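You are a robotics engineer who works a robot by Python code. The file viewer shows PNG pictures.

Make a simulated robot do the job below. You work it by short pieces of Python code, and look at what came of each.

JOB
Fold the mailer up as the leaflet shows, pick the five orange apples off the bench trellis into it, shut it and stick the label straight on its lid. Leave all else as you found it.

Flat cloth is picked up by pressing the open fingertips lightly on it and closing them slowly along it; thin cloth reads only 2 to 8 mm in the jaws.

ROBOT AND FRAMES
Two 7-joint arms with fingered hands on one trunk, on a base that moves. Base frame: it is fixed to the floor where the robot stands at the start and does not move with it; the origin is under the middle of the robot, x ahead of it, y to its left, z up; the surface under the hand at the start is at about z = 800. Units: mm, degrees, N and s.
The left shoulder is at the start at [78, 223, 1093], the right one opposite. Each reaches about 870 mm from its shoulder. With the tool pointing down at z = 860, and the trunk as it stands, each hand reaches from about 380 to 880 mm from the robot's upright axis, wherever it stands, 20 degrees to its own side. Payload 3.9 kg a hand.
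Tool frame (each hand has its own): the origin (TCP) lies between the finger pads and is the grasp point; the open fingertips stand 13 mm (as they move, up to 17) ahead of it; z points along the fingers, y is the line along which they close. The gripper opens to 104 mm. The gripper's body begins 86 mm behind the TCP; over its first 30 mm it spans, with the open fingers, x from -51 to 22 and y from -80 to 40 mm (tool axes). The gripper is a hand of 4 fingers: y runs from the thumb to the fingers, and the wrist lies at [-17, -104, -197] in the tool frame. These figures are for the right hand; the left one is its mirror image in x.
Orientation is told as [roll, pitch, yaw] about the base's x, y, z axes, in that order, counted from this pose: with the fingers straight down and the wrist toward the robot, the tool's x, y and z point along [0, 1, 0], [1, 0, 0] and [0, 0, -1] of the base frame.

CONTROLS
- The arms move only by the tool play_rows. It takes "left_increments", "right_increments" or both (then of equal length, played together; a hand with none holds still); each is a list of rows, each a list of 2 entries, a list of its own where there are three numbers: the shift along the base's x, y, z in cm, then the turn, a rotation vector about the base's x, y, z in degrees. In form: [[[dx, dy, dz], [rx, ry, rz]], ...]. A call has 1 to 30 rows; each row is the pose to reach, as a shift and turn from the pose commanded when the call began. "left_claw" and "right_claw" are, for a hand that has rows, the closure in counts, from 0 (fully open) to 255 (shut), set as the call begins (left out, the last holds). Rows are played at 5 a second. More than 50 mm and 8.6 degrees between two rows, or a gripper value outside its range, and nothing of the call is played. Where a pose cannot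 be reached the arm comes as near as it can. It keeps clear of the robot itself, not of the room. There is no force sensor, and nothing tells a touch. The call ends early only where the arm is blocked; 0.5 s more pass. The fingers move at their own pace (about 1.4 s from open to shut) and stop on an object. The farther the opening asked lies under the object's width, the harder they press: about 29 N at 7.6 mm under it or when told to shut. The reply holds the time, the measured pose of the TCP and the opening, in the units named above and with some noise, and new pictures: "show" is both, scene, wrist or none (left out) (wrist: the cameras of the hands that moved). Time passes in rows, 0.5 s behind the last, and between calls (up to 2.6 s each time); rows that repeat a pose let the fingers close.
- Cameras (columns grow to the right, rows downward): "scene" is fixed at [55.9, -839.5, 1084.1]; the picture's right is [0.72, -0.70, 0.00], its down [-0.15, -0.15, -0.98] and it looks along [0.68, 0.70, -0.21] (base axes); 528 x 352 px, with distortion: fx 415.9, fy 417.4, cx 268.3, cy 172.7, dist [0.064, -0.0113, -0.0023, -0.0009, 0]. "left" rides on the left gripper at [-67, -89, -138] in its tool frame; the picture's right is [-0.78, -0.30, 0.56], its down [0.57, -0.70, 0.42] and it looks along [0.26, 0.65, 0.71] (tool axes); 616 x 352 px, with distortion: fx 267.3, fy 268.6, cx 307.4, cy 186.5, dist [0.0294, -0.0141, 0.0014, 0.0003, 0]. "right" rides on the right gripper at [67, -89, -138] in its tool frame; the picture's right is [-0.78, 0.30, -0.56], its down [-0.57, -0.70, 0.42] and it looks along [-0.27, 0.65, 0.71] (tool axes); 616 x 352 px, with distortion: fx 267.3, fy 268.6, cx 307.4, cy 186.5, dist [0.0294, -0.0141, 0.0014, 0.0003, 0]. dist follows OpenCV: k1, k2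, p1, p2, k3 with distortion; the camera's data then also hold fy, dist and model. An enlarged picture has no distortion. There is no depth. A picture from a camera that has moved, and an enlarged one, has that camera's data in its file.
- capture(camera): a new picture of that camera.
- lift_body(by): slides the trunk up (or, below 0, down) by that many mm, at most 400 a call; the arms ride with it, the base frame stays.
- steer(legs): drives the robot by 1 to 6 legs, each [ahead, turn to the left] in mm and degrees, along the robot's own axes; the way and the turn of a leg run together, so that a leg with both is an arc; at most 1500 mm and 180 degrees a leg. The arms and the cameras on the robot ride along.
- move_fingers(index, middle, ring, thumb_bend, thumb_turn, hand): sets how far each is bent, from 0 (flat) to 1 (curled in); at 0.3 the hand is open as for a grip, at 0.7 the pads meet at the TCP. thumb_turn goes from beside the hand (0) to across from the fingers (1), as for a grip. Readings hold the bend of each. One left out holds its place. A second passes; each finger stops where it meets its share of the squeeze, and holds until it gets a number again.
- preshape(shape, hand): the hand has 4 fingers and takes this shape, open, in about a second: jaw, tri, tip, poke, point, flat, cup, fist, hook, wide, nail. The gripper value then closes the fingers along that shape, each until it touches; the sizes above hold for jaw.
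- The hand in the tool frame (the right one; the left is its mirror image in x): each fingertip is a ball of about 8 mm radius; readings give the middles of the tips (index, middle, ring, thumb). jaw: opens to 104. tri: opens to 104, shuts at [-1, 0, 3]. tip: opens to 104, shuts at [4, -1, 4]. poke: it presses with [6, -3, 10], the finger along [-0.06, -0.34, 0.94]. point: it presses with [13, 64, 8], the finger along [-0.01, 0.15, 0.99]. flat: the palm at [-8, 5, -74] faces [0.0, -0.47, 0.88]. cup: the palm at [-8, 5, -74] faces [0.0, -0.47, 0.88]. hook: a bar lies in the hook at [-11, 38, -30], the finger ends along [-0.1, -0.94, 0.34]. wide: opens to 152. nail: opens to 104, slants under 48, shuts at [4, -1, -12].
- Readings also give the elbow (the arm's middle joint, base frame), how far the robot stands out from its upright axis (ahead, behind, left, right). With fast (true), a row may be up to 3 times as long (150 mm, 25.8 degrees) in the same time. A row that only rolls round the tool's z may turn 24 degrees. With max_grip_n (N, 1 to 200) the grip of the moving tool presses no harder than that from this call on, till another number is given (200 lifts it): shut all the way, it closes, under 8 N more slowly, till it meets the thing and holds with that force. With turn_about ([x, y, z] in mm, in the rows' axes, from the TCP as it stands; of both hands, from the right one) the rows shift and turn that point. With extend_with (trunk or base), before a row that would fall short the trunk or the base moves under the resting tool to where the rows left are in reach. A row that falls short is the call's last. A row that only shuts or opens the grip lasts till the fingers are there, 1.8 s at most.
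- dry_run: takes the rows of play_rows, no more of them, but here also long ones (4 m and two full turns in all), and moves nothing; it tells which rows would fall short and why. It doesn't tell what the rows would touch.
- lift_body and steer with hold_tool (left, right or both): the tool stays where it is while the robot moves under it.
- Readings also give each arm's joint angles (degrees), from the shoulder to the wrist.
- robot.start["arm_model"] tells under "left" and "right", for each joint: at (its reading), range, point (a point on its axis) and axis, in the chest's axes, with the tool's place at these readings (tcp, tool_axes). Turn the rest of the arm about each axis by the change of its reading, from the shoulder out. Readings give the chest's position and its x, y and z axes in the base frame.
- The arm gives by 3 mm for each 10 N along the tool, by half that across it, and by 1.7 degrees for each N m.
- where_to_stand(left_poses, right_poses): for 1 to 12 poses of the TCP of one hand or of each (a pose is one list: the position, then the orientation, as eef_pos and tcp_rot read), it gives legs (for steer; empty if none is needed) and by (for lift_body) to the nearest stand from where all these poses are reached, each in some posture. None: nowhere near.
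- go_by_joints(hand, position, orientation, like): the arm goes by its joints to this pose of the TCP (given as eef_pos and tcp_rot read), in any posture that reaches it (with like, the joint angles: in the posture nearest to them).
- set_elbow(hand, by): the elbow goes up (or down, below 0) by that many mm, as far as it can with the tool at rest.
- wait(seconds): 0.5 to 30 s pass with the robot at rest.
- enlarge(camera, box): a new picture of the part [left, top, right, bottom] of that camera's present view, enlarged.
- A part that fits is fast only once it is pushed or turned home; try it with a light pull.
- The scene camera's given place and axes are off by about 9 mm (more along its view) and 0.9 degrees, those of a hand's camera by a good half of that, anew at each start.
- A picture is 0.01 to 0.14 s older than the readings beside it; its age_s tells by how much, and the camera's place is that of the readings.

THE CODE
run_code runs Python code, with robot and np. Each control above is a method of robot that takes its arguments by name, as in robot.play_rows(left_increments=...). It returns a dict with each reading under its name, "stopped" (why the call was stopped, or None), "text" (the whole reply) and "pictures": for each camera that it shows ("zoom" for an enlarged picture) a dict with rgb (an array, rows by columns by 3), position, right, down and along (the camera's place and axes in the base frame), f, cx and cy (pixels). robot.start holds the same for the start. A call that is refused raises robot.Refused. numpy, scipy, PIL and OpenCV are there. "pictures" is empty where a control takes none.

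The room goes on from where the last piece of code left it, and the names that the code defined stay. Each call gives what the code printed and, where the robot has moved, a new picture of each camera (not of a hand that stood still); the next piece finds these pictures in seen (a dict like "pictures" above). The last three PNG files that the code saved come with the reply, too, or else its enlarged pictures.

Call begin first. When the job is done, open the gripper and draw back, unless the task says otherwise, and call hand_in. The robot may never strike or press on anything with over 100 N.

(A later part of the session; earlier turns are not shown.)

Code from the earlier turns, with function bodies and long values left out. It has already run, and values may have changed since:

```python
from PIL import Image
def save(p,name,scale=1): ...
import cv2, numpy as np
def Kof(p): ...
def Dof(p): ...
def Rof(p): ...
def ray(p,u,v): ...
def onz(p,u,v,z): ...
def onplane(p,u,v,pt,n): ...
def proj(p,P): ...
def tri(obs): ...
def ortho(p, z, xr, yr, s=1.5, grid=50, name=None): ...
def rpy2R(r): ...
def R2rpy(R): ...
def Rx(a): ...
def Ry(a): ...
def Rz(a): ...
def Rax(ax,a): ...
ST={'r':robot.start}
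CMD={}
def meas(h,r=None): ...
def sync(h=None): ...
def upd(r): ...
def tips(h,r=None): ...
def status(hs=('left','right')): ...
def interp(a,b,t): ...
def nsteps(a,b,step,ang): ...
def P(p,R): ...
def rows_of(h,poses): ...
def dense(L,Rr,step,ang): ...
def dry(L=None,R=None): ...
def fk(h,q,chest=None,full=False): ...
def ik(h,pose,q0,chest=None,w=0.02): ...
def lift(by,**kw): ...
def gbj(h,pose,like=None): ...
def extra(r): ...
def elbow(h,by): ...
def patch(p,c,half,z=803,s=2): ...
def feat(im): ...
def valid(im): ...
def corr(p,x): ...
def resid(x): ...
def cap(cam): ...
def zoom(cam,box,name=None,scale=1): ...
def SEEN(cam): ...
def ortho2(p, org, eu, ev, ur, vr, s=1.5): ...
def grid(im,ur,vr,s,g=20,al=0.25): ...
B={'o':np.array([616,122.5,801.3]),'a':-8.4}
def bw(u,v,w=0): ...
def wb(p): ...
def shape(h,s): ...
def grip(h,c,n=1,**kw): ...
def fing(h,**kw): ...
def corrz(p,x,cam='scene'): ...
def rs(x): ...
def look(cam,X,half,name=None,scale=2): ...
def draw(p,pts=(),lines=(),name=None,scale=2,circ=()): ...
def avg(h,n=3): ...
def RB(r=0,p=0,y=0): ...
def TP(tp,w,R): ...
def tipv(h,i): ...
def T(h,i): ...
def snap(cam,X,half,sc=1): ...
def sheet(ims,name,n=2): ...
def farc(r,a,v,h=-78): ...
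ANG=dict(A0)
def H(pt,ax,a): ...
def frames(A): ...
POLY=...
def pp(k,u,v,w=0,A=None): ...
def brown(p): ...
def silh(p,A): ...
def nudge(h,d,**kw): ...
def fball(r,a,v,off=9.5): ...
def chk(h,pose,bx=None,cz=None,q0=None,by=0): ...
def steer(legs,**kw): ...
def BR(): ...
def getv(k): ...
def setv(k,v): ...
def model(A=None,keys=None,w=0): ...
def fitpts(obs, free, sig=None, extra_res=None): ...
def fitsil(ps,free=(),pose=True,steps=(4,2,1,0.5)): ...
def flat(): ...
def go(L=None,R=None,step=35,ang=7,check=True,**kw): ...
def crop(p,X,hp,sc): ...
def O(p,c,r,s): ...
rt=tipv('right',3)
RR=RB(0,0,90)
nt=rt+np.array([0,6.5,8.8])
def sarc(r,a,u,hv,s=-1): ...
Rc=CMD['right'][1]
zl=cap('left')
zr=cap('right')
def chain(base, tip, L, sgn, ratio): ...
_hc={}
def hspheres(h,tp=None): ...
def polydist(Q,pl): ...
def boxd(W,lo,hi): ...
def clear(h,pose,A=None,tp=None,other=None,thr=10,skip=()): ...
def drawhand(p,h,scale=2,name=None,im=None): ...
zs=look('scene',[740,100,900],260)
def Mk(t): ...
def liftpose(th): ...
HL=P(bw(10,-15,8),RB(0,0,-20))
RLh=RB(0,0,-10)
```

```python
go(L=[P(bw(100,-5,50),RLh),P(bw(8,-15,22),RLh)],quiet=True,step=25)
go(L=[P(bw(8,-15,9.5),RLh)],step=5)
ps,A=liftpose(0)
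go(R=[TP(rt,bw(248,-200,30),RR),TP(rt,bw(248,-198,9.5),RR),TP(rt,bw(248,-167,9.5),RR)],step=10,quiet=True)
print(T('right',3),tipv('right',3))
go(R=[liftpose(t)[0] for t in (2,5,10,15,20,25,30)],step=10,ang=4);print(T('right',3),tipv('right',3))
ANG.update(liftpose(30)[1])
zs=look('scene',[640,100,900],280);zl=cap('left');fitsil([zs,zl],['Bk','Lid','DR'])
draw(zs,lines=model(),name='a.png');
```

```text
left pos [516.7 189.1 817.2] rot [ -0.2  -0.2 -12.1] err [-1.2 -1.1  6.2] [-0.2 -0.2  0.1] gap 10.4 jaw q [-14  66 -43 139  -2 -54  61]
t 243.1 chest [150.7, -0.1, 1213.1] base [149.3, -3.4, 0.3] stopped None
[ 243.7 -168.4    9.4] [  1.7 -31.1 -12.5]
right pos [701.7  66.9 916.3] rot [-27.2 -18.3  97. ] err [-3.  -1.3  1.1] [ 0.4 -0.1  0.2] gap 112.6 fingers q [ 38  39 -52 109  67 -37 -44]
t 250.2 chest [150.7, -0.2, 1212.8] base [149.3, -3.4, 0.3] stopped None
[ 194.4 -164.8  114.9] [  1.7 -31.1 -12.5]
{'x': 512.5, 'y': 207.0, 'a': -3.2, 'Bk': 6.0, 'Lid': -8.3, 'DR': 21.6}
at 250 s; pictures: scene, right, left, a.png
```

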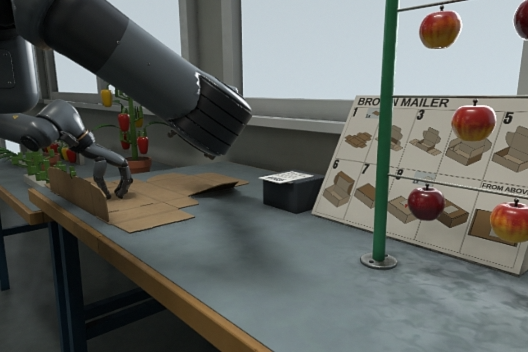

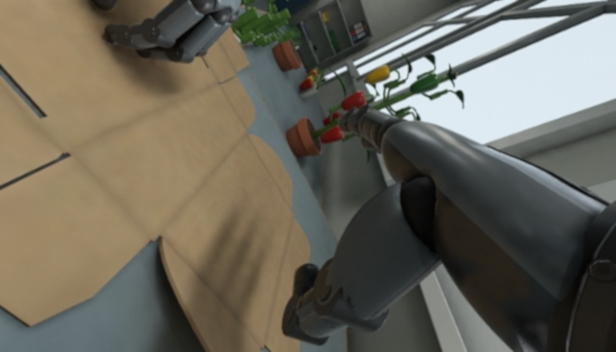

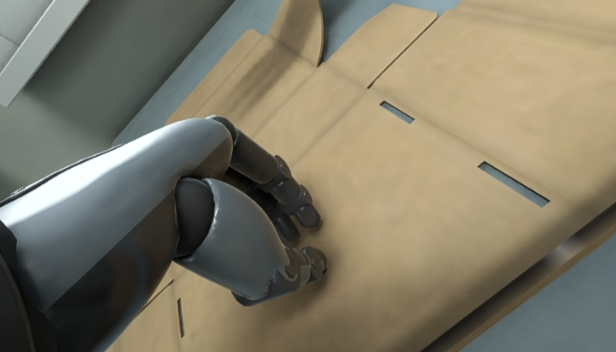

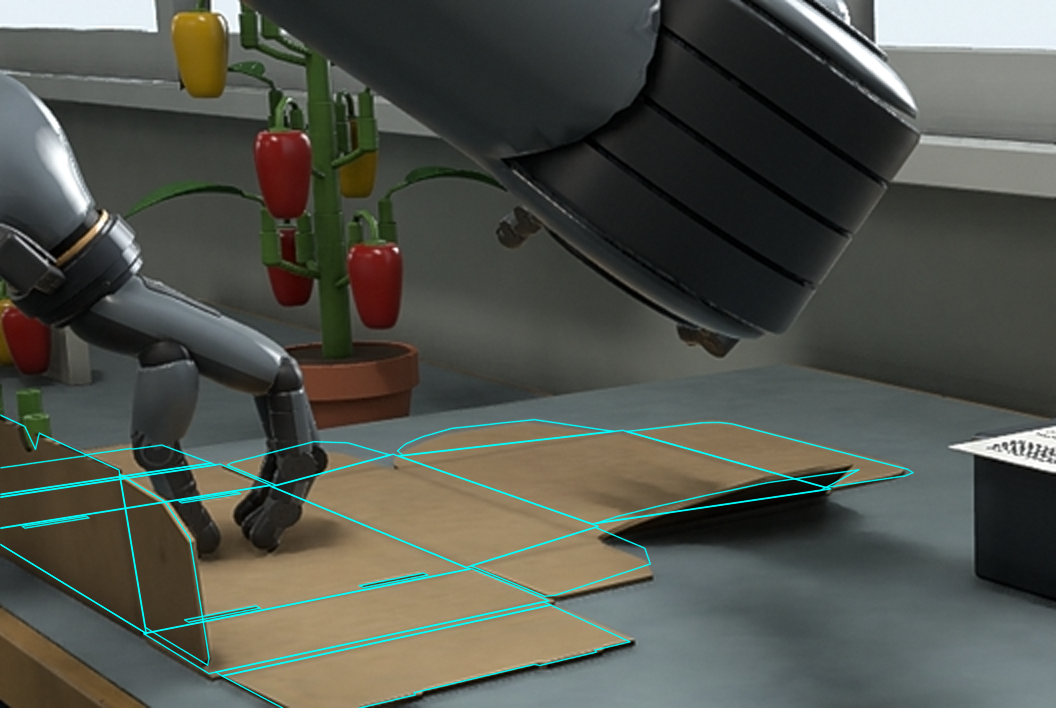

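```python
ANG.update(Bk=0,Lid=0,DR=26)
go(R=[TP(rt,bw(230,-210,110),RB(0,-5,90)),TP(rt,bw(256,-205,40),RR)],quiet=True)
zs=look('scene',[680,100,820],260);zl=cap('left');zr=cap('right');fitsil([zs,zl,zr],['DR'])
def liftpose(th):
    A=dict(ANG);m=Mk(th)+4*np.cos(np.radians(th))*(th>0);A['Bk']=th;A['Lid']=0.52*m-3*np.cos(np.radians(th))*(th>0);A['DR']=42
    X=bw(*pp('Lid',258,-146,13,A));ro=min(0.6*(th+A['Lid']),60);pi=-min(6+th*1.2,20)
    return TP(rt,X,BR()@Ry(-ro)@rpy2R([0,pi,90])),A
go(R=[TP(rt,bw(258,-198,9.5),RR),TP(rt,bw(258,-165,9.5),RR),TP(rt,bw(258,-150,13),RB(0,-6,90))],step=8,quiet=True)
print(T('right',3),tipv('right',3));ims=[snap('scene',bw(250,-150,30),110),cap('right')['rgb'][:,40:568]]
go(R=[liftpose(t)[0] for t in (2,5,10)],step=10,ang=4,quiet=True);print(T('right',3),tipv('right',3))
ims+=[snap('scene',bw(250,-150,30),110),cap('right')['rgb'][:,40:568]]
sheet(ims,'a.png')
```

```text
{'x': 511.5, 'y': 205.5, 'a': -2.5, 'DR': 26.0}
[ 255.  -153.4   14.9] [  0.  -30.5 -13.2]
[ 245.8 -149.1   50.2] [  1.7 -31.4 -13.9]
at 257 s; pictures: scene, right, a.png
```

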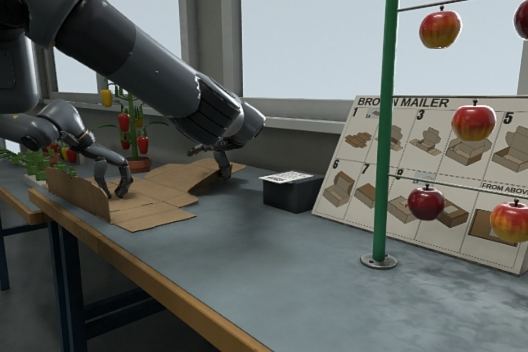

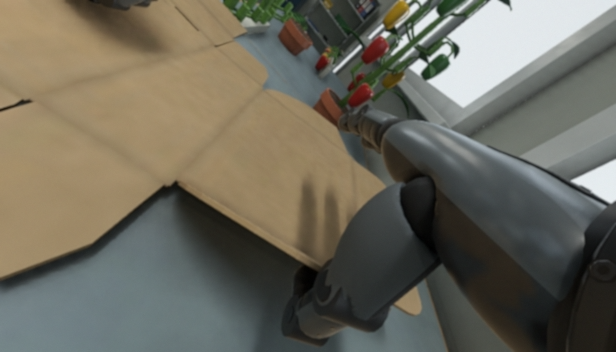

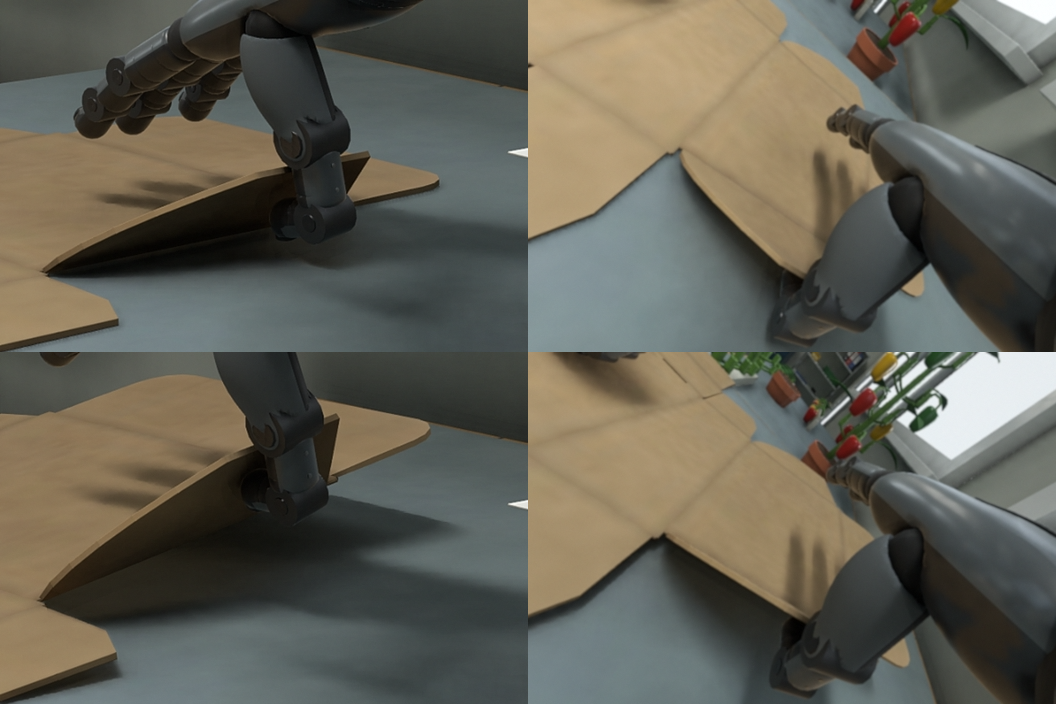

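```python
ANG.update(Bk=5,Lid=6,DR=48)
zs=look('scene',[680,100,860],260);zl=cap('left');zr=cap('right');fitsil([zs,zl,zr],['Bk','Lid','DR'],pose=False)
draw(zs,lines=model(),name='a.png',scale=1.5)
go(R=[liftpose(t)[0] for t in (15,20,25)],step=10,ang=4,quiet=True);print(T('right',3),tipv('right',3))
ANG['Bk']+=12;ANG['Lid']+=8
zs=look('scene',[680,100,880],260);zl=cap('left');zr=cap('right');fitsil([zs,zl,zr],['Bk','Lid','DR'],pose=False)
draw(zs,lines=model(),name='b.png',scale=1.5);draw(zr,lines=model(),name='c.png',scale=1.5);
```

```text
{'Bk': 5.0, 'Lid': 6.0, 'DR': 51.8}
[ 220.2 -148.9  102.5] [  0.  -30.8 -13.2]
{'Bk': 15.5, 'Lid': 10.2, 'DR': 66.8}
at 259 s; pictures: scene, right, a.png, b.png, c.png
```

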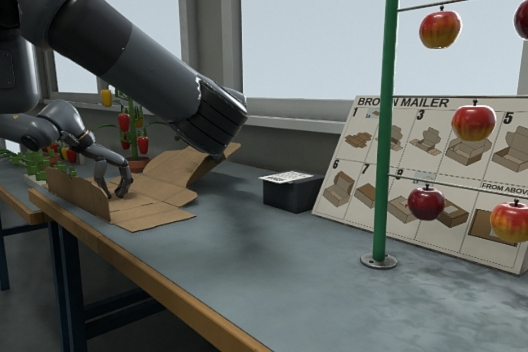

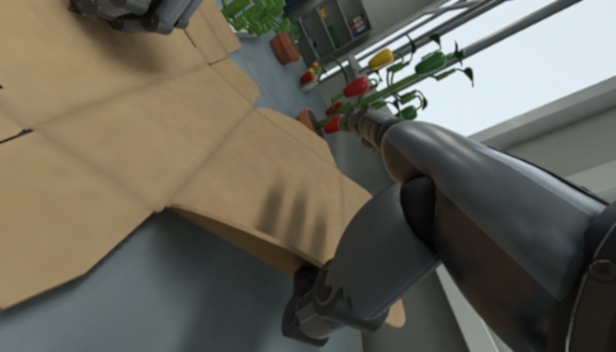

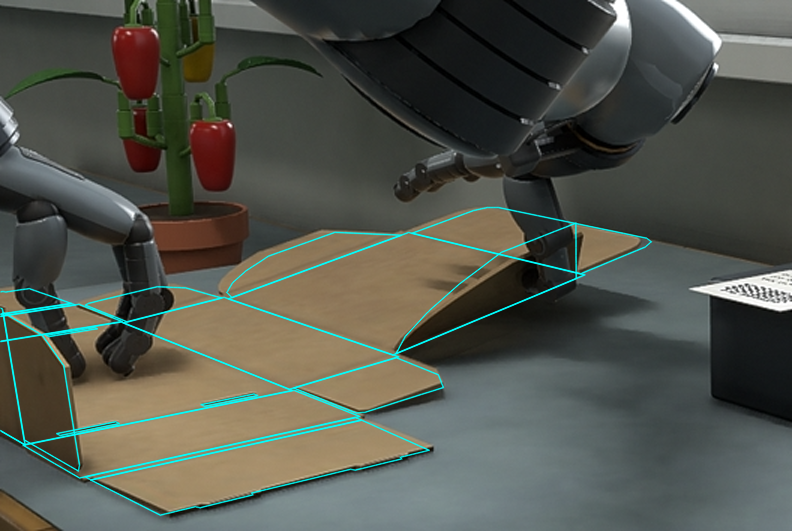

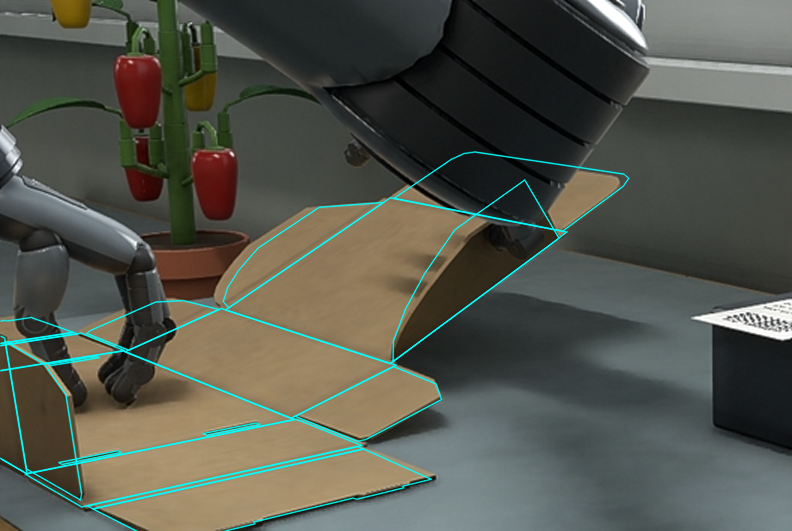

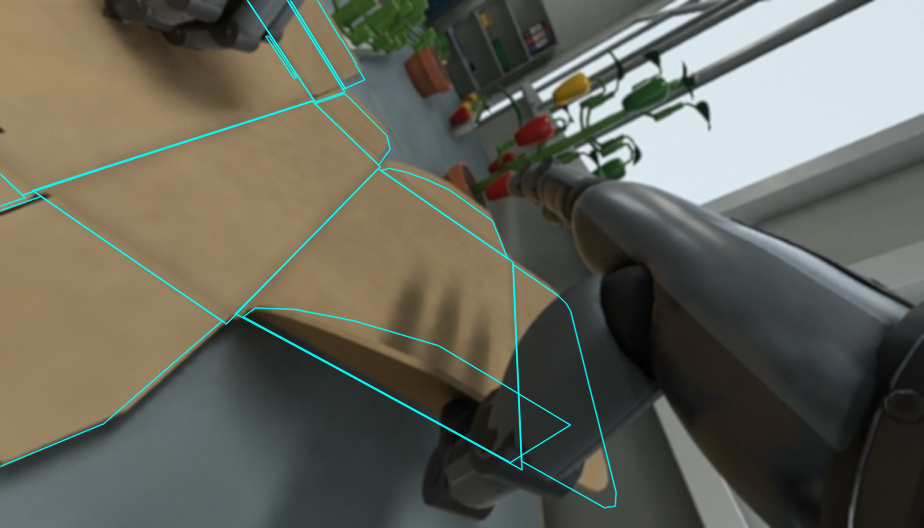

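```python
go(R=[liftpose(t)[0] for t in (20,12,5,0)],step=12,ang=4,quiet=True)
go(R=[TP(rt,bw(258,-200,14),RR),TP(rt,bw(250,-205,90),RR)],step=15,quiet=True)
shape('right','jaw');grip('right',165,8)
ANG.update(Bk=0,Lid=0,DR=32)
zs=look('scene',[680,100,820],260);zl=cap('left');zr=cap('right');fitsil([zs,zl,zr],['DR','Bk'])
RG=RB(0,-20,90)
for X in [bw(250,-168,70),bw(250,-168,27),bw(250,-150,30),bw(250,-130,36)]:
    print(chk('right',P(X,RG)),clear('right',P(X,RG)))
draw(zr,lines=model(),name='c.png',scale=1.5);
```

```text
right jaw [[11.9, 60.4, 1.6], [-10.2, 60.6, 4.7], [-35.2, 66.8, -2.1], [-0.4, -59.0, 2.2]] [0.3, 0.29, 0.25, 0.35, 0.98] 96.7
right 165 [[9.2, 26.0, 3.9], [-10.3, 26.5, 3.8], [-31.6, 26.3, -0.3], [-0.3, -26.7, 2.8]] [0.56, 0.56, 0.56, 0.56, 1.0] 35.9 {}
{'x': 509.0, 'y': 208.5, 'a': -1.0, 'DR': 32.0, 'Bk': 0.0}
q [ 48.  27. -43.  73.  99. -59. -61.] e 0 0 elbow [ 465. -302. 1061.] wrist [ 770. -129. 1020.] {}
q [ 47.  24. -44.  66.  99. -58. -68.] e 0 0 elbow [ 462. -286. 1050.] wrist [ 770. -129.  977.] {'DR:indextip': 4, 'DR:middletip': 5, 'DR:ringtip': 7, 'table:thumbtip': 9}
q [ 48.  22. -44.  65.  99. -57. -66.] e 0 0 elbow [ 466. -276. 1052.] wrist [ 770. -111.  980.] {'DR:thumbtip': 5}
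q [ 50.  20. -45.  64.  98. -56. -65.] e 0 0 elbow [ 471. -264. 1055.] wrist [771. -91. 986.] {'DR:thumb': -9, 'DR:thumbtip': -8}
at 268 s; pictures: scene, right, c.png
```

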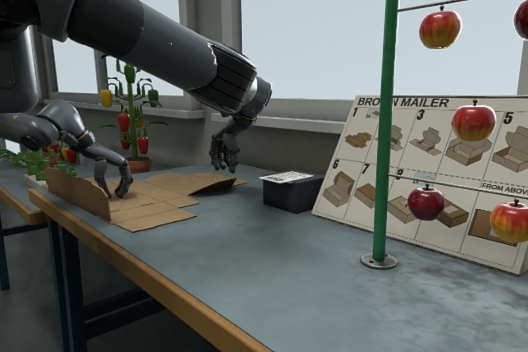

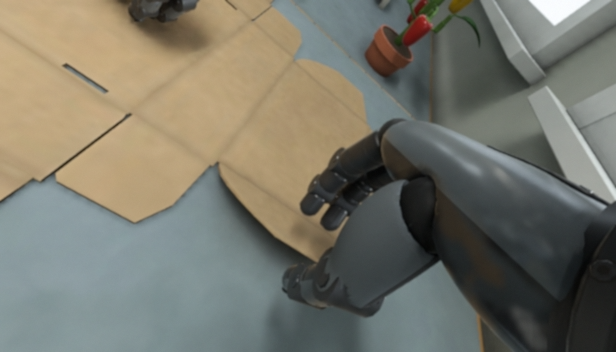

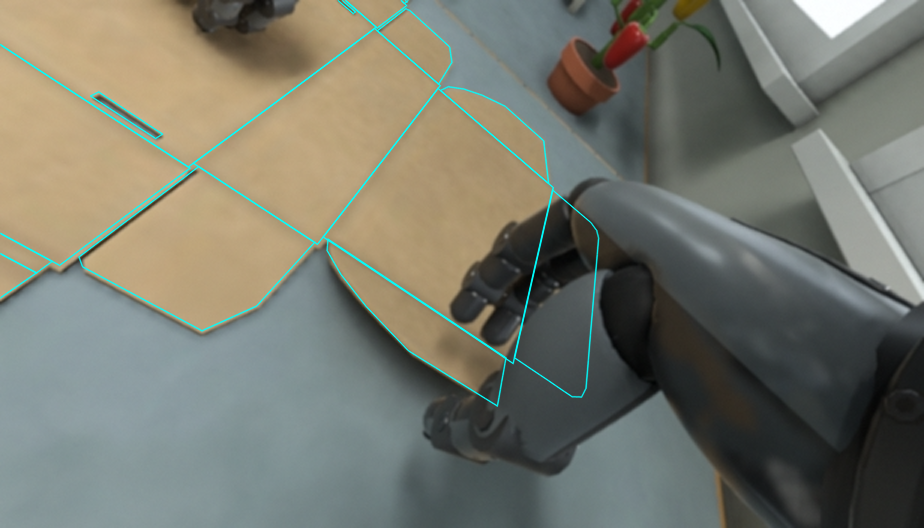

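```python
go(R=[P(bw(243,-169,70),RG),P(bw(243,-169,27),RG),P(bw(243,-150,28),RG),P(bw(243,-128,32),RG)],step=10)
grip('right',255,3,max_grip_n=200)
def pinchpose(th,k=0.85):
    A=dict(ANG);m=Mk(th)*(th>0);A['Bk']=th;A['Lid']=0.42*m;A['DR']=70
    X=bw(*pp('Lid',243,-127.5,31,A))
    return P(X,BR()@Ry(-k*(th+A['Lid']))@rpy2R([0,-20,90])),A
for th in [0,20,45,70,85]:
    ps,A=pinchpose(th);print(th,wb(ps[0]),chk('right',ps),clear('right',ps,A,other=CMD['left'],skip=('DR',)),clear('left',CMD['left'],A,skip=('floor','table')))
print(dry(R=[pinchpose(t)[0] for t in range(0,86,5)])[:300])
z=look('scene',bw(250,-130,40),110,'a.png',1.5)
```

```text
right pos [747.2  75.8 835. ] rot [  0.  -20.   89.2] err [-2.6 -0.6  1.5] [0.  0.  0.2] gap 36.4 jaw q [ 49  22 -48  68  99 -54 -63]
t 270.6 chest [150.5, -0.4, 1212.2] base [149.3, -3.4, 0.3] stopped None
right 255 [[7.5, -1.4, 1.9], [-11.3, -0.1, 4.1], [-29.2, -0.2, -0.6], [-1.1, -14.1, 1.3]] [0.72, 0.72, 0.72, 0.62, 1.0] 0.2 {}
0 [ 243.  -127.5   31. ] q [ 49.  21. -48.  66.  99. -54. -64.] e 0 0 elbow [ 470. -270. 1053.] wrist [764. -89. 981.] {} {}
20 [ 212.7 -127.5   93.7] q [ 36.  31. -47. 101.  70. -43. -53.] e 0 0 elbow [ 419. -333. 1022.] wrist [ 671.  -87. 1038.] {} {}
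45 [ 154.4 -127.5  141.9] q [ 14.  25. -42. 122.  37. -43. -60.] e 0 0 elbow [ 320. -324.  957.] wrist [ 558.  -85. 1054.] {} {}
70 [  83.7 -127.5  158.6] q [ -9.  20. -48. 133.  19. -33. -85.] e 0 0 elbow [ 194. -301.  933.] wrist [ 452.  -83. 1023.] {} {}
85 [  40.5 -127.5  152.8] q [ -21.   21.  -52.  135.   21.  -19. -109.] e 0 0 elbow [ 129. -303.  947.] wrist [397. -83. 983.] {} {}
every row is in reach
right fingertips at the last pose, as now bent (base frame): [[545.0, 80.0, 948.0], [548.0, 81.0, 966.0], [546.0, 80.0, 984.0], [549.0, 67.0, 956.0]]
at 273 s; pictures: scene, right, a.png
```

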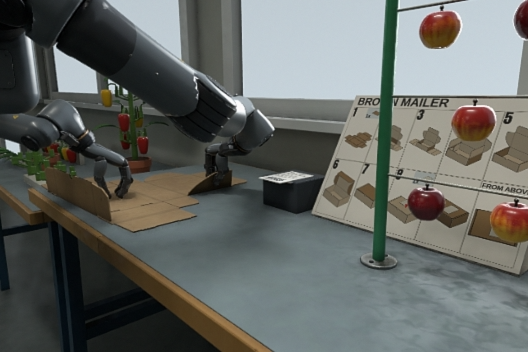

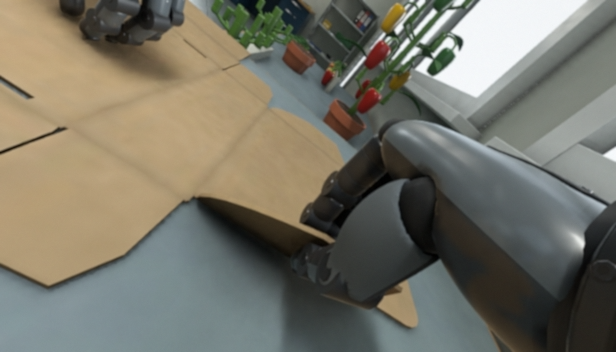

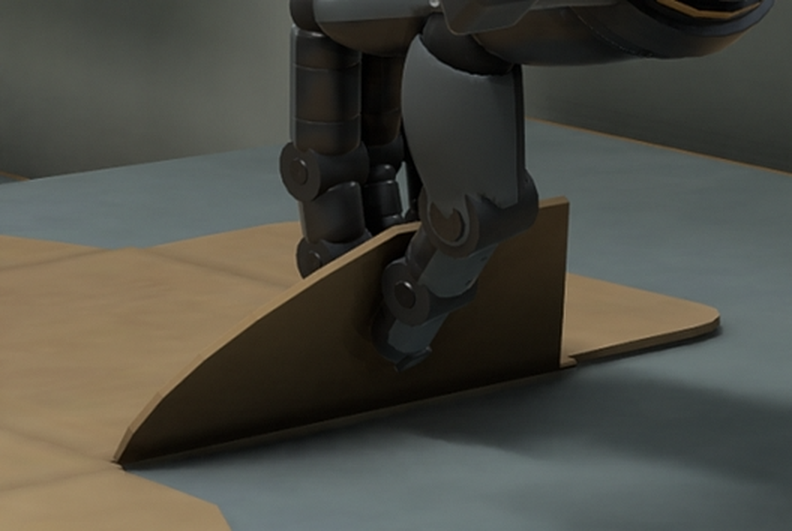

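```python
go(R=[pinchpose(t)[0] for t in range(0,46,5)],step=12,ang=5);print(ST['r']['right_fingertips'])
ANG.update(pinchpose(45)[1])
zs=look('scene',[640,100,900],280);zl=cap('left');zr=cap('right')
draw(zs,lines=model(),name='a.png',scale=1.5);draw(zr,lines=model(),name='b.png',scale=1.5);draw(zl,lines=model(),name='c.png',scale=1.5);
```

```text
right pos [657.5  78.3 942.8] rot [-50.5 -12.9 104.5] err [-3.7 -0.1 -0.6] [-0.1 -0.2  0.2] gap 0.0 jaw q [ 24  38 -53 123  32 -33 -43]
t 277.6 chest [150.6, -0.5, 1212.3] base [149.4, -3.4, 0.3] stopped None
[[6.9, -0.3, 3.0], [-11.1, -0.4, 1.8], [-29.3, 0.3, -1.9], [-1.0, -5.7, -0.6]]
at 278 s; pictures: scene, right, a.png, b.png, c.png
```

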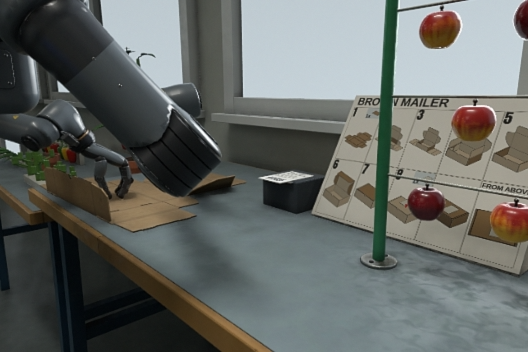

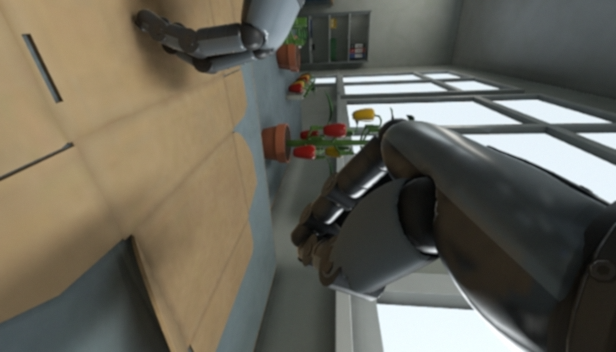

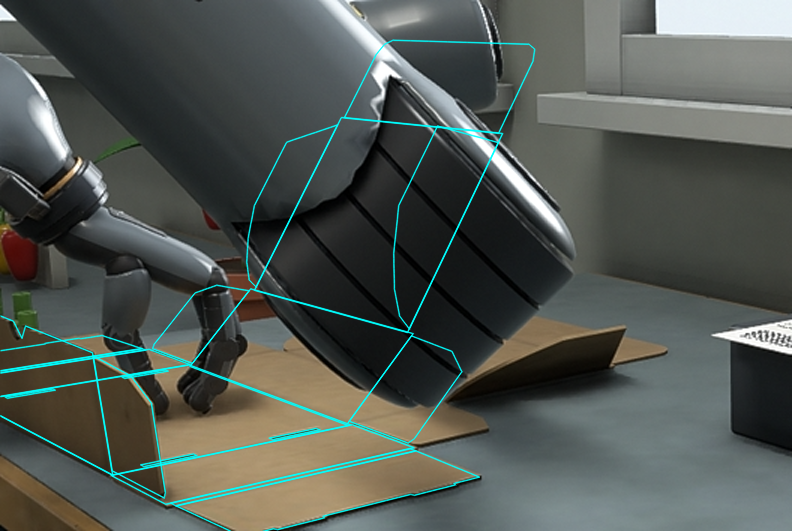

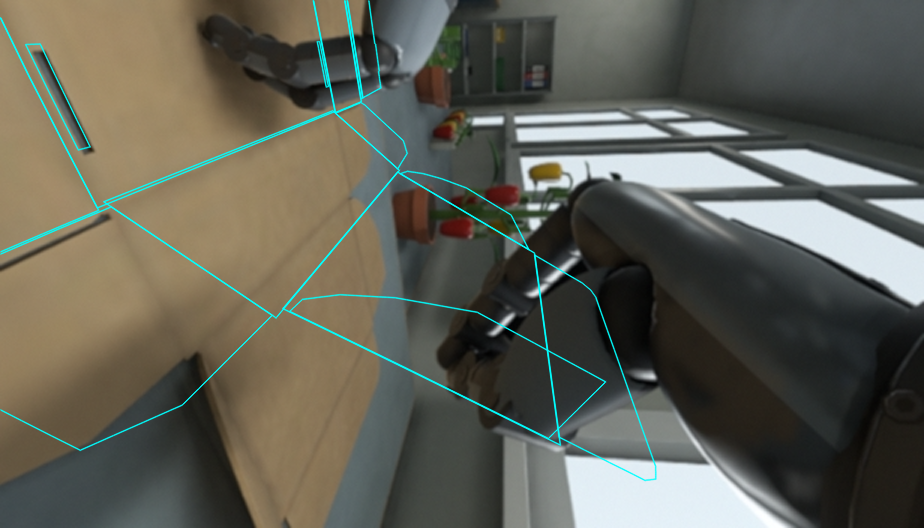

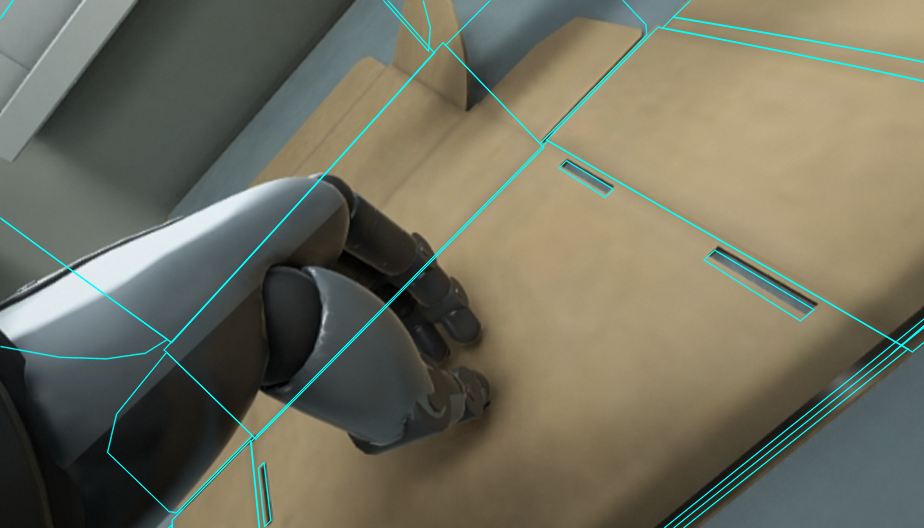

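```python
ANG.update(Bk=0,Lid=0,DR=40)
go(R=[P(bw(200,-190,150),RB(0,0,90))],quiet=True)
shape('right','flat');upd(robot.wait(seconds=1.5));print(ST['r']['right_fingertips'])
TFLAT=np.array(ST['r']['right_fingertips'])
nudge('left',[15,0,25],quiet=True)
zs=look('scene',[680,100,820],260);zl=cap('left');zr=cap('right');fitsil([zs,zl,zr],['DR','Bk'])
RLh=RB(0,-5,-75)
print(dry(L=[P(bw(40,0,50),RB(0,0,-40)),P(bw(5,0,35),RLh)])[:200])
print(chk('left',P(bw(5,0,10),RLh)))
draw(zr,lines=model(),name='c.png',scale=1.5)
z=look('scene',meas('right')[0]+[0,20,30],140);drawhand(z,'right',name='a.png',scale=1.5);
```

```text
right flat [[16.1, 92.7, -22.3], [-10.7, 99.4, -13.0], [-38.3, 91.7, -17.9], [44.2, 52.6, -43.7]] [0.02, 0.04, 0.05, 0.71, 0.08] 96.0
[[17.1, 96.5, -24.5], [-11.6, 107.2, -19.1], [-38.4, 96.5, -24.1], [41.2, 56.4, -47.1]]
{'x': 508.5, 'y': 207.5, 'a': -0.4, 'DR': 38.5, 'Bk': 0.0}
every row is in reach
left fingertips at the last pose, as now bent (base frame): [[508.0, 191.0, 836.0], [526.0, 196.0, 836.0], [545.0, 201.0, 839.0], [507.0, 224.0, 833.0]]
q [-15.  63. -16. 131.  80. -54. -48.] e 0 0 elbow [ 188.  476. 1074.] wrist [499. 329. 998.]
at 283 s; pictures: scene, right, left, c.png, a.png
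```

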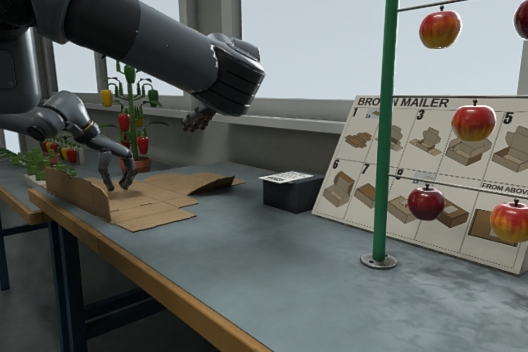

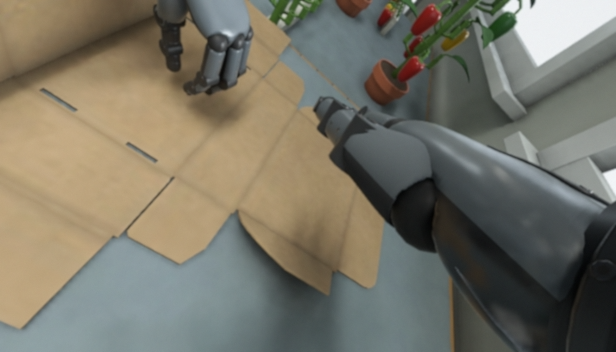

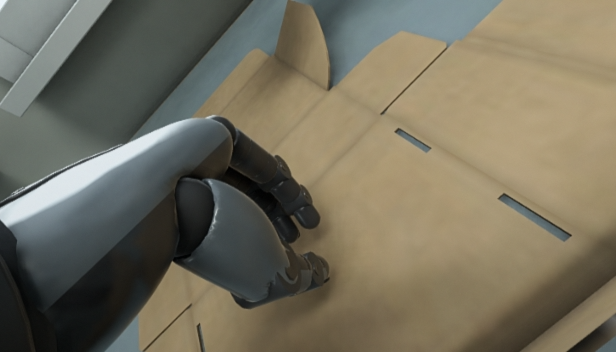

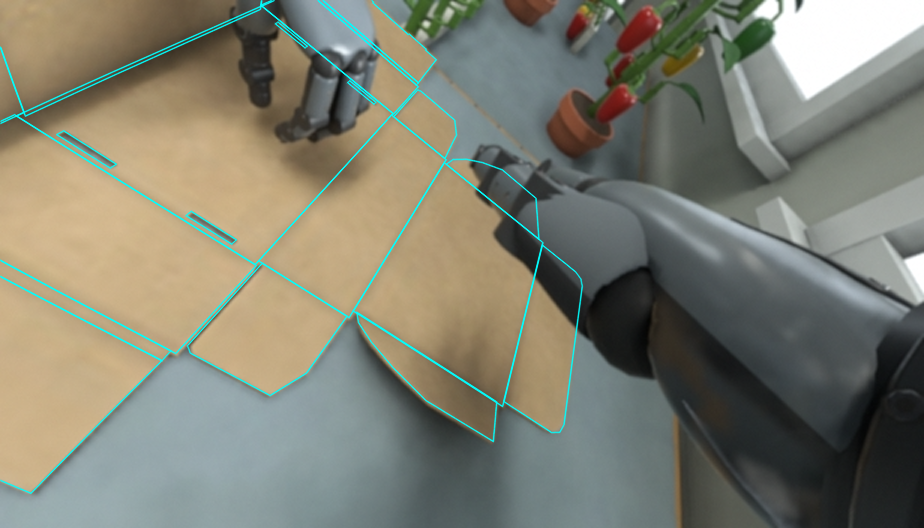

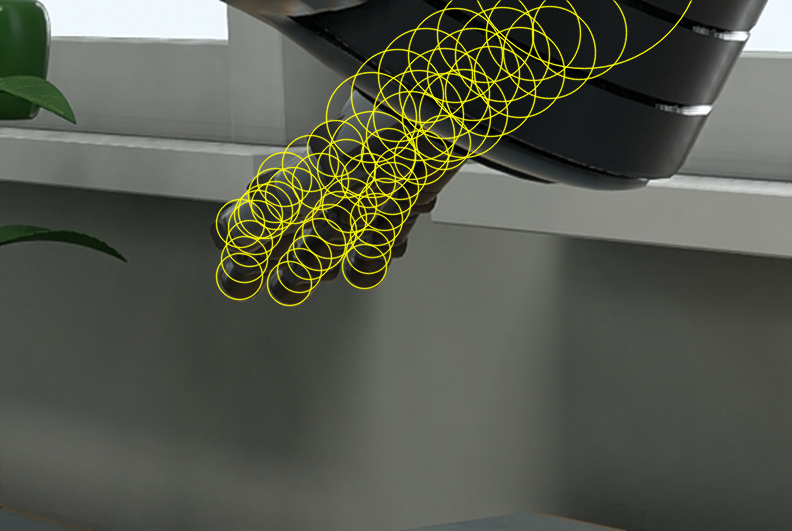

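```python
go(L=[P(bw(40,0,50),RB(0,0,-40)),P(bw(5,0,35),RLh)],quiet=True)
grip('left',60,6)
RLh=RB(0,0,-78)
go(L=P(bw(3,-5,20),RLh),quiet=True,step=10);go(L=P(bw(3,-5,9),RLh),step=4);print(ST['r']['left_fingertips'])
mt=np.array([-11.6,107.2,-19.1])
ent=[(215,75,4),(205,45,4),(168,8,4),(142,7,3),(125,10,-3),(105,15,-10),(90,24,-16)]
EN=[TP(mt,bw(246,-v,w),RB(0,p,90)) for v,w,p in ent]
for e,ps in zip(ent,EN): print(e,chk('right',ps),clear('right',ps,thr=12,skip=('Lid','Tk')))
def padpose(th,um=246,vv=85,pit=-26,k=1.0):
    A=dict(ANG);m=Mk(th)+4*np.cos(np.radians(th));A['Bk']=th;A['Lid']=(um-159)/(um-81)*m
    X=bw(*pp('Lid',um,-vv,-3-15,A))
    return TP(mt,X,BR()@Ry(-k*(th+A['Lid']))@rpy2R([0,pit,90])),A
for th in [12,20,30,45,60,75,88]:
    ps,A=padpose(th,pit=-min(16+(th-12),26));print(th,wb(ps[0]+ps[1]@mt),chk('right',ps),clear('right',ps,A,other=CMD['left']),clear('left',CMD['left'],A,skip=('floor','table')))
```

```text
left 60 [[-11.2, 47.1, 3.9], [10.8, 47.0, 4.1], [33.7, 46.8, 0.6], [-0.4, -49.6, 3.1]] [0.39, 0.39, 0.4, 0.38, 0.99] 82.3 {}
left pos [512.  200.3 815.1] rot [  0.3  -0.6 -78. ] err [ 0.5 -2.2  4.6] [-0.5 -0.4  0.4] gap 79.6 jaw q [ 24  90 -62 135  86 -29 -38]
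t 289.6 chest [150.2, -0.5, 1213.0] base [149.4, -3.4, 0.3] stopped None
[[-10.9, 46.2, 4.1], [11.4, 46.1, 3.1], [33.7, 46.8, 0.6], [-0.4, -49.6, 3.1]]
(215, 75, 4) q [ 46.  43. -45.  86.  87. -72. -52.] e 0 0 elbow [ 445. -372. 1086.] wrist [ 757. -208. 1068.] {}
(205, 45, 4) q [ 46.  40. -47.  83.  85. -70. -53.] e 0 0 elbow [ 446. -361. 1076.] wrist [ 757. -198. 1038.] {}
(168, 8, 4) q [ 46.  33. -51.  77.  82. -65. -53.] e 0 0 elbow [ 454. -331. 1063.] wrist [ 757. -161. 1001.] {'DR:index': 12, 'DR:ring': 10, 'DR:ringtip': 12, 'table:indextip': 8, 'table:middletip': 2, 'table:ringtip': 8}
(142, 7, 3) q [ 47.  30. -52.  75.  82. -64. -52.] e 0 0 elbow [ 459. -316. 1060.] wrist [ 757. -138.  997.] {'DR:index': -8, 'DR:indextip': -4, 'DR:middle': -2, 'DR:middletip': 0, 'DR:ring': -9, 'DR:ringtip': -4, 'table:indextip': 7, 'table:middletip': 1, 'table:ringtip': 7}
(125, 10, -3) q [ 46.  28. -49.  72.  85. -62. -58.] e 0 0 elbow [ 455. -307. 1049.] wrist [ 757. -140.  978.] {'DR:index': -5, 'DR:indextip': -8, 'DR:middle': -10, 'DR:middletip': -8, 'DR:ring': -5, 'DR:ringtip': -8, 'table:indextip': 9, 'table:middletip': 4, 'table:ringtip': 8, 'printer:wring': 12}
(105, 15, -10) q [ 44.  24. -45.  67.  89. -60. -64.] e 0 0 elbow [ 451. -292. 1037.] wrist [ 757. -138.  954.] {'DR:index': 3, 'DR:indextip': 5, 'DR:middle': -6, 'DR:middletip': 6, 'DR:ring': 1, 'DR:ringtip': 4, 'DR:thumbtip': 1, 'table:middletip': 9, 'printer:wring': -1, 'label:wring': 10}
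(90, 24, -16) q [ 43.  21. -41.  64.  92. -60. -70.] e 0 0 elbow [ 448. -278. 1029.] wrist [ 757. -136.  938.] {'DR:index': 7, 'DR:middle': 2, 'DR:ring': 5, 'DR:thumb': 6, 'DR:thumbtip': 0, 'printer:wring': -5, 'printer:wrist': 0, 'label:wring': 10, 'label:wrist': 3}
12 [244.6 -85.   29.6] q [ 37.  26. -46.  78.  84. -44. -76.] e 0 0 elbow [ 423. -310. 1015.] wrist [ 717. -131.  938.] {'Lid:index': -10, 'Lid:indextip': -6, 'Lid:middle': -6, 'Lid:middletip': 0, 'Lid:ring': -10, 'Lid:ringtip': -5, 'DR:palm': 8, 'DR:index': -10, 'DR:indextip': 1, 'DR:middle': -7, 'DR:middletip': 9, 'DR:ring': -10, 'DR:ringtip': 1, 'DR:thumbtip': 9, 'printer:wring': 6, 'printer:wrist': 10, 'label:wrist': 7} {}
20 [236.5 -85.   58. ] q [ 31.  24. -38.  80.  90. -42. -96.] e 0 0 elbow [ 401. -307.  996.] wrist [ 706. -144.  926.] {'Lid:index': -8, 'Lid:indextip': -2, 'Lid:middle': -2, 'Lid:middletip': 3, 'Lid:ring': -8, 'Lid:ringtip': -2, 'DR:index': -7, 'DR:indextip': 1, 'DR:middle': -2, 'DR:middletip': 10, 'DR:ring': -7, 'DR:ringtip': 2, 'printer:wring': 3, 'printer:wrist': 10, 'label:wring': 9, 'label:wrist': -3} {}
30 [221.3 -85.   88. ] q [  27.   26.  -36.   88.   89.  -37. -105.] e 0 0 elbow [ 381. -322.  988.] wrist [ 684. -147.  940.] {'Lid:index': -7, 'Lid:indextip': -2, 'Lid:middle': 0, 'Lid:middletip': 3, 'Lid:ring': -7, 'Lid:ringtip': -1, 'DR:index': -6, 'DR:indextip': 2, 'DR:middle': -1, 'DR:middletip': 10, 'DR:ring': -6, 'DR:ringtip': 2} {}
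45 [191.8 -85.  122.5] q [  22.   32.  -39.  102.   85.  -27. -111.] e 0 0 elbow [ 357. -353.  989.] wrist [ 642. -146.  960.] {'Lid:index': -7, 'Lid:indextip': -2, 'Lid:middle': 0, 'Lid:middletip': 3, 'Lid:ring': -7, 'Lid:ringtip': -1, 'DR:index': -6, 'DR:indextip': 2, 'DR:middle': -1, 'DR:middletip': 10, 'DR:ring': -6, 'DR:ringtip': 2} {}
60 [154.3 -85.  147.7] q [ 29.  47. -61. 110.  47.   3. -78.] e 0 0 elbow [ 371. -406. 1039.] wrist [ 596. -146.  968.] {'Lid:index': -7, 'Lid:indextip': -2, 'Lid:middle': 0, 'Lid:middletip': 3, 'Lid:ring': -7, 'Lid:ringtip': -1, 'DR:index': -6, 'DR:indextip': 2, 'DR:middle': -1, 'DR:middletip': 10, 'DR:ring': -6, 'DR:ringtip': 2} {}
75 [111.6 -85.  161.8] q [ 18.  46. -56. 116.  35.   7. -90.] e 0 0 elbow [ 323. -408. 1011.] wrist [ 551. -146.  964.] {'Lid:index': -7, 'Lid:indextip': -2, 'Lid:middle': 0, 'Lid:middletip': 3, 'Lid:ring': -7, 'Lid:ringtip': -1, 'DR:index': -6, 'DR:indextip': 2, 'DR:middle': -1, 'DR:middletip': 10, 'DR:ring': -6, 'DR:ringtip': 2} {}
88 [ 72.7 -85.  164.3] q [  11.   45.  -56.  119.   27.   13. -101.] e 0 0 elbow [ 289. -410. 1000.] wrist [ 514. -146.  950.] {'Lid:index': -7, 'Lid:indextip': -2, 'Lid:middle': 0, 'Lid:middletip': 3, 'Lid:ring': -7, 'Lid:ringtip': -1, 'DR:index': -6, 'DR:indextip': 2, 'DR:middle': -1, 'DR:middletip': 10, 'DR:ring': -6, 'DR:ringtip': 2} {'Lid:wrist': -15, 'Tk:wrist': -14, 'DL:wrist': -12}
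at 290 s; pictures: scene, left
```

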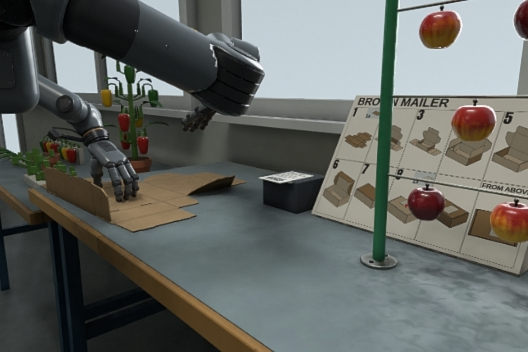

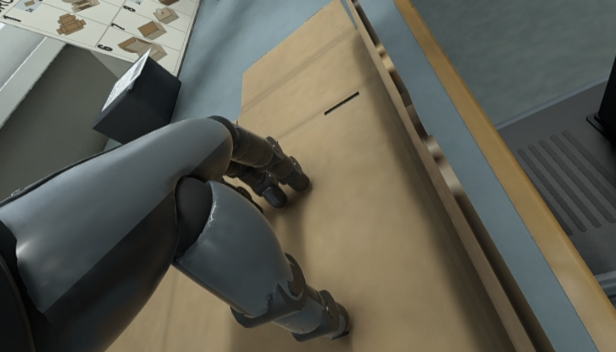

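```python
ent=[(215,75,4),(205,45,4),(168,8,4),(142,7,3),(125,12,1),(108,22,-3),(92,36,-7)]
EN=[TP(mt,bw(243,-v,w),RB(0,p,90)) for v,w,p in ent]
def padpose(th,um=246,vv=85,k=0.9):
    pit=np.interp(th,[15,22,32,45],[-9,-13,-20,-26])
    A=dict(ANG);m=Mk(th)+4*np.cos(np.radians(th));A['Bk']=th;A['Lid']=(um-159)/(um-81)*m
    X=bw(*pp('Lid',um,-vv,-3-11-30*np.tan(np.radians(39+pit)),A))
    return TP(mt,X,BR()@Ry(-k*(th+A['Lid']))@rpy2R([0,pit,90])),A
for ps in EN+[padpose(t)[0] for t in (18,22,28,35)]: print(wb(ps[0]+ps[1]@mt),clear('right',ps,thr=14,skip=('Lid','Tk','DR','table')))
go(R=EN[:3],step=20,quiet=True)
go(R=EN[3:5],step=5,quiet=True);print(T('right',1),ST['r']['right_fingertips'])
ims=[snap('scene',bw(250,-130,30),130),cap('left')['rgb'][:,40:568]]
go(R=EN[5:],step=6,quiet=True);print(T('right',1),ST['r']['right_fingertips'])
ims+=[snap('scene',bw(250,-130,30),130),cap('right')['rgb'][:,40:568]]
sheet(ims,'a.png')
```

```text
[ 243. -215.   75.] {}
[ 243. -205.   45.] {}
[ 243. -168.    8.] {}
[ 243. -142.    7.] {}
[ 243. -125.   12.] {}
[ 243. -108.   22.] {}
[243. -92.  36.] {}
[245.  -85.   40.5] {}
[239.9 -85.   56.2] {}
[229.9 -85.   77. ] {}
[216.8 -85.   96.9] {}
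[ 238.8 -132.1    9.7] [[16.2, 95.5, -22.2], [-11.0, 101.9, -14.9], [-37.5, 94.1, -20.2], [41.2, 56.4, -47.1]]
[239.4 -94.1  36.7] [[16.2, 94.1, -22.1], [-11.1, 106.3, -19.6], [-39.4, 97.4, -24.3], [41.2, 56.4, -47.1]]
at 297 s; pictures: scene, right, left, a.png
```

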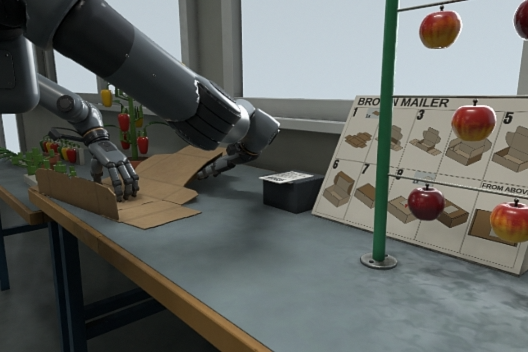

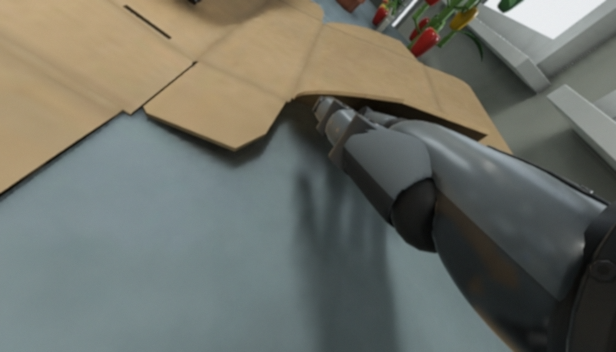

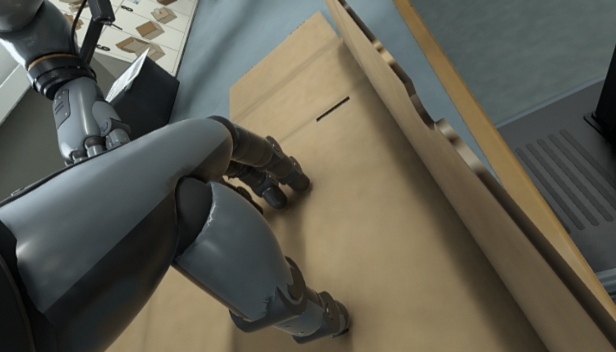

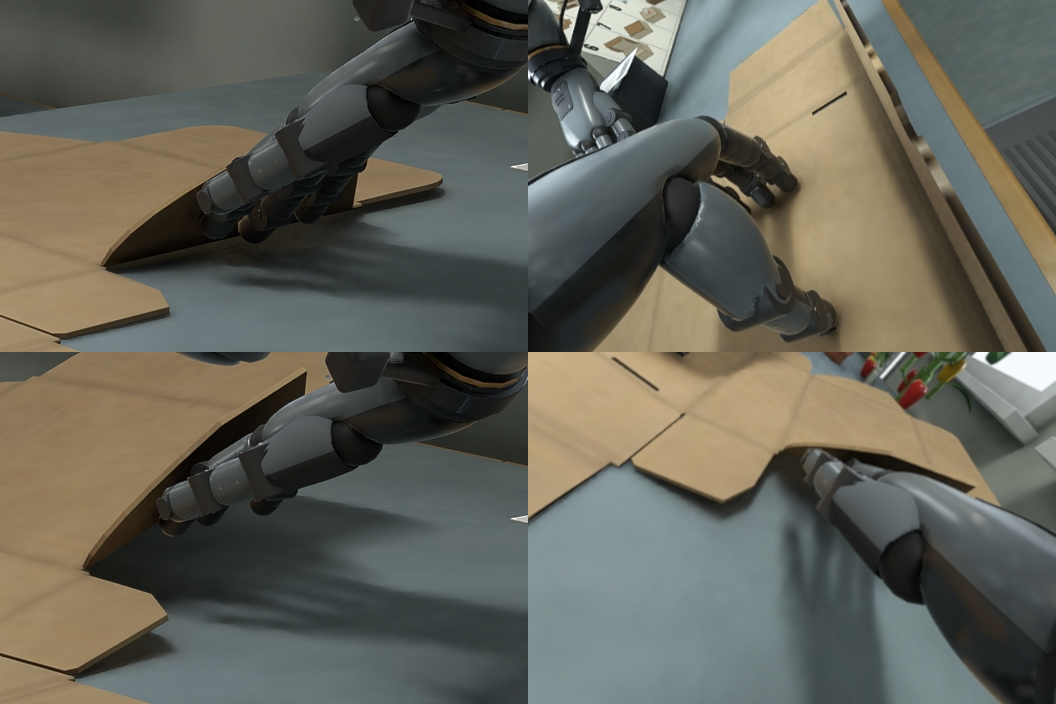

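```python
ANG.update(Bk=13,Lid=8,DR=42);B['a']+=4
zs=look('scene',[620,150,860],300);zl=cap('left');zr=cap('right');fitsil([zs,zl,zr],['Bk','Lid'])
draw(zs,lines=model(),name='a.png',scale=1.5)
print(T('right',1))
go(R=[padpose(t,vv=80)[0] for t in (20,24,28,32,36,40,45)],step=10,ang=4);print(T('right',1),ST['r']['right_fingertips'])
ANG.update(padpose(45)[1])
zs=look('scene',[620,150,900],300);zl=cap('left');zr=cap('right');fitsil([zs,zl,zr],['Bk','Lid'])
draw(zs,lines=model(),name='b.png',scale=1.5);draw(zr,lines=model(),name='c.png',scale=1.5);
```

```text
{'x': 502.0, 'y': 209.0, 'a': 6.0, 'Bk': 13.0, 'Lid': 8.0}
[ 233.8 -122.4   36.7]
right pos [757.4  67.7 878. ] rot [-58.7 -14.3 118.1] err [-1.7  0.5  1.2] [ 0.1 -0.3  0.1] gap 96.0 flat q [  29   28  -40   93   93  -35 -113]
t 301.9 chest [150.2, -0.4, 1213.5] base [149.3, -3.4, 0.3] stopped None
[191.1 -80.4 122.6] [[17.6, 96.6, -24.8], [-11.2, 107.0, -20.7], [-39.4, 97.4, -24.3], [41.2, 56.4, -47.1]]
{'x': 498.5, 'y': 209.5, 'a': 12.2, 'Bk': 45.0, 'Lid': 16.8}
at 302 s; pictures: scene, right, a.png, b.png, c.png
```

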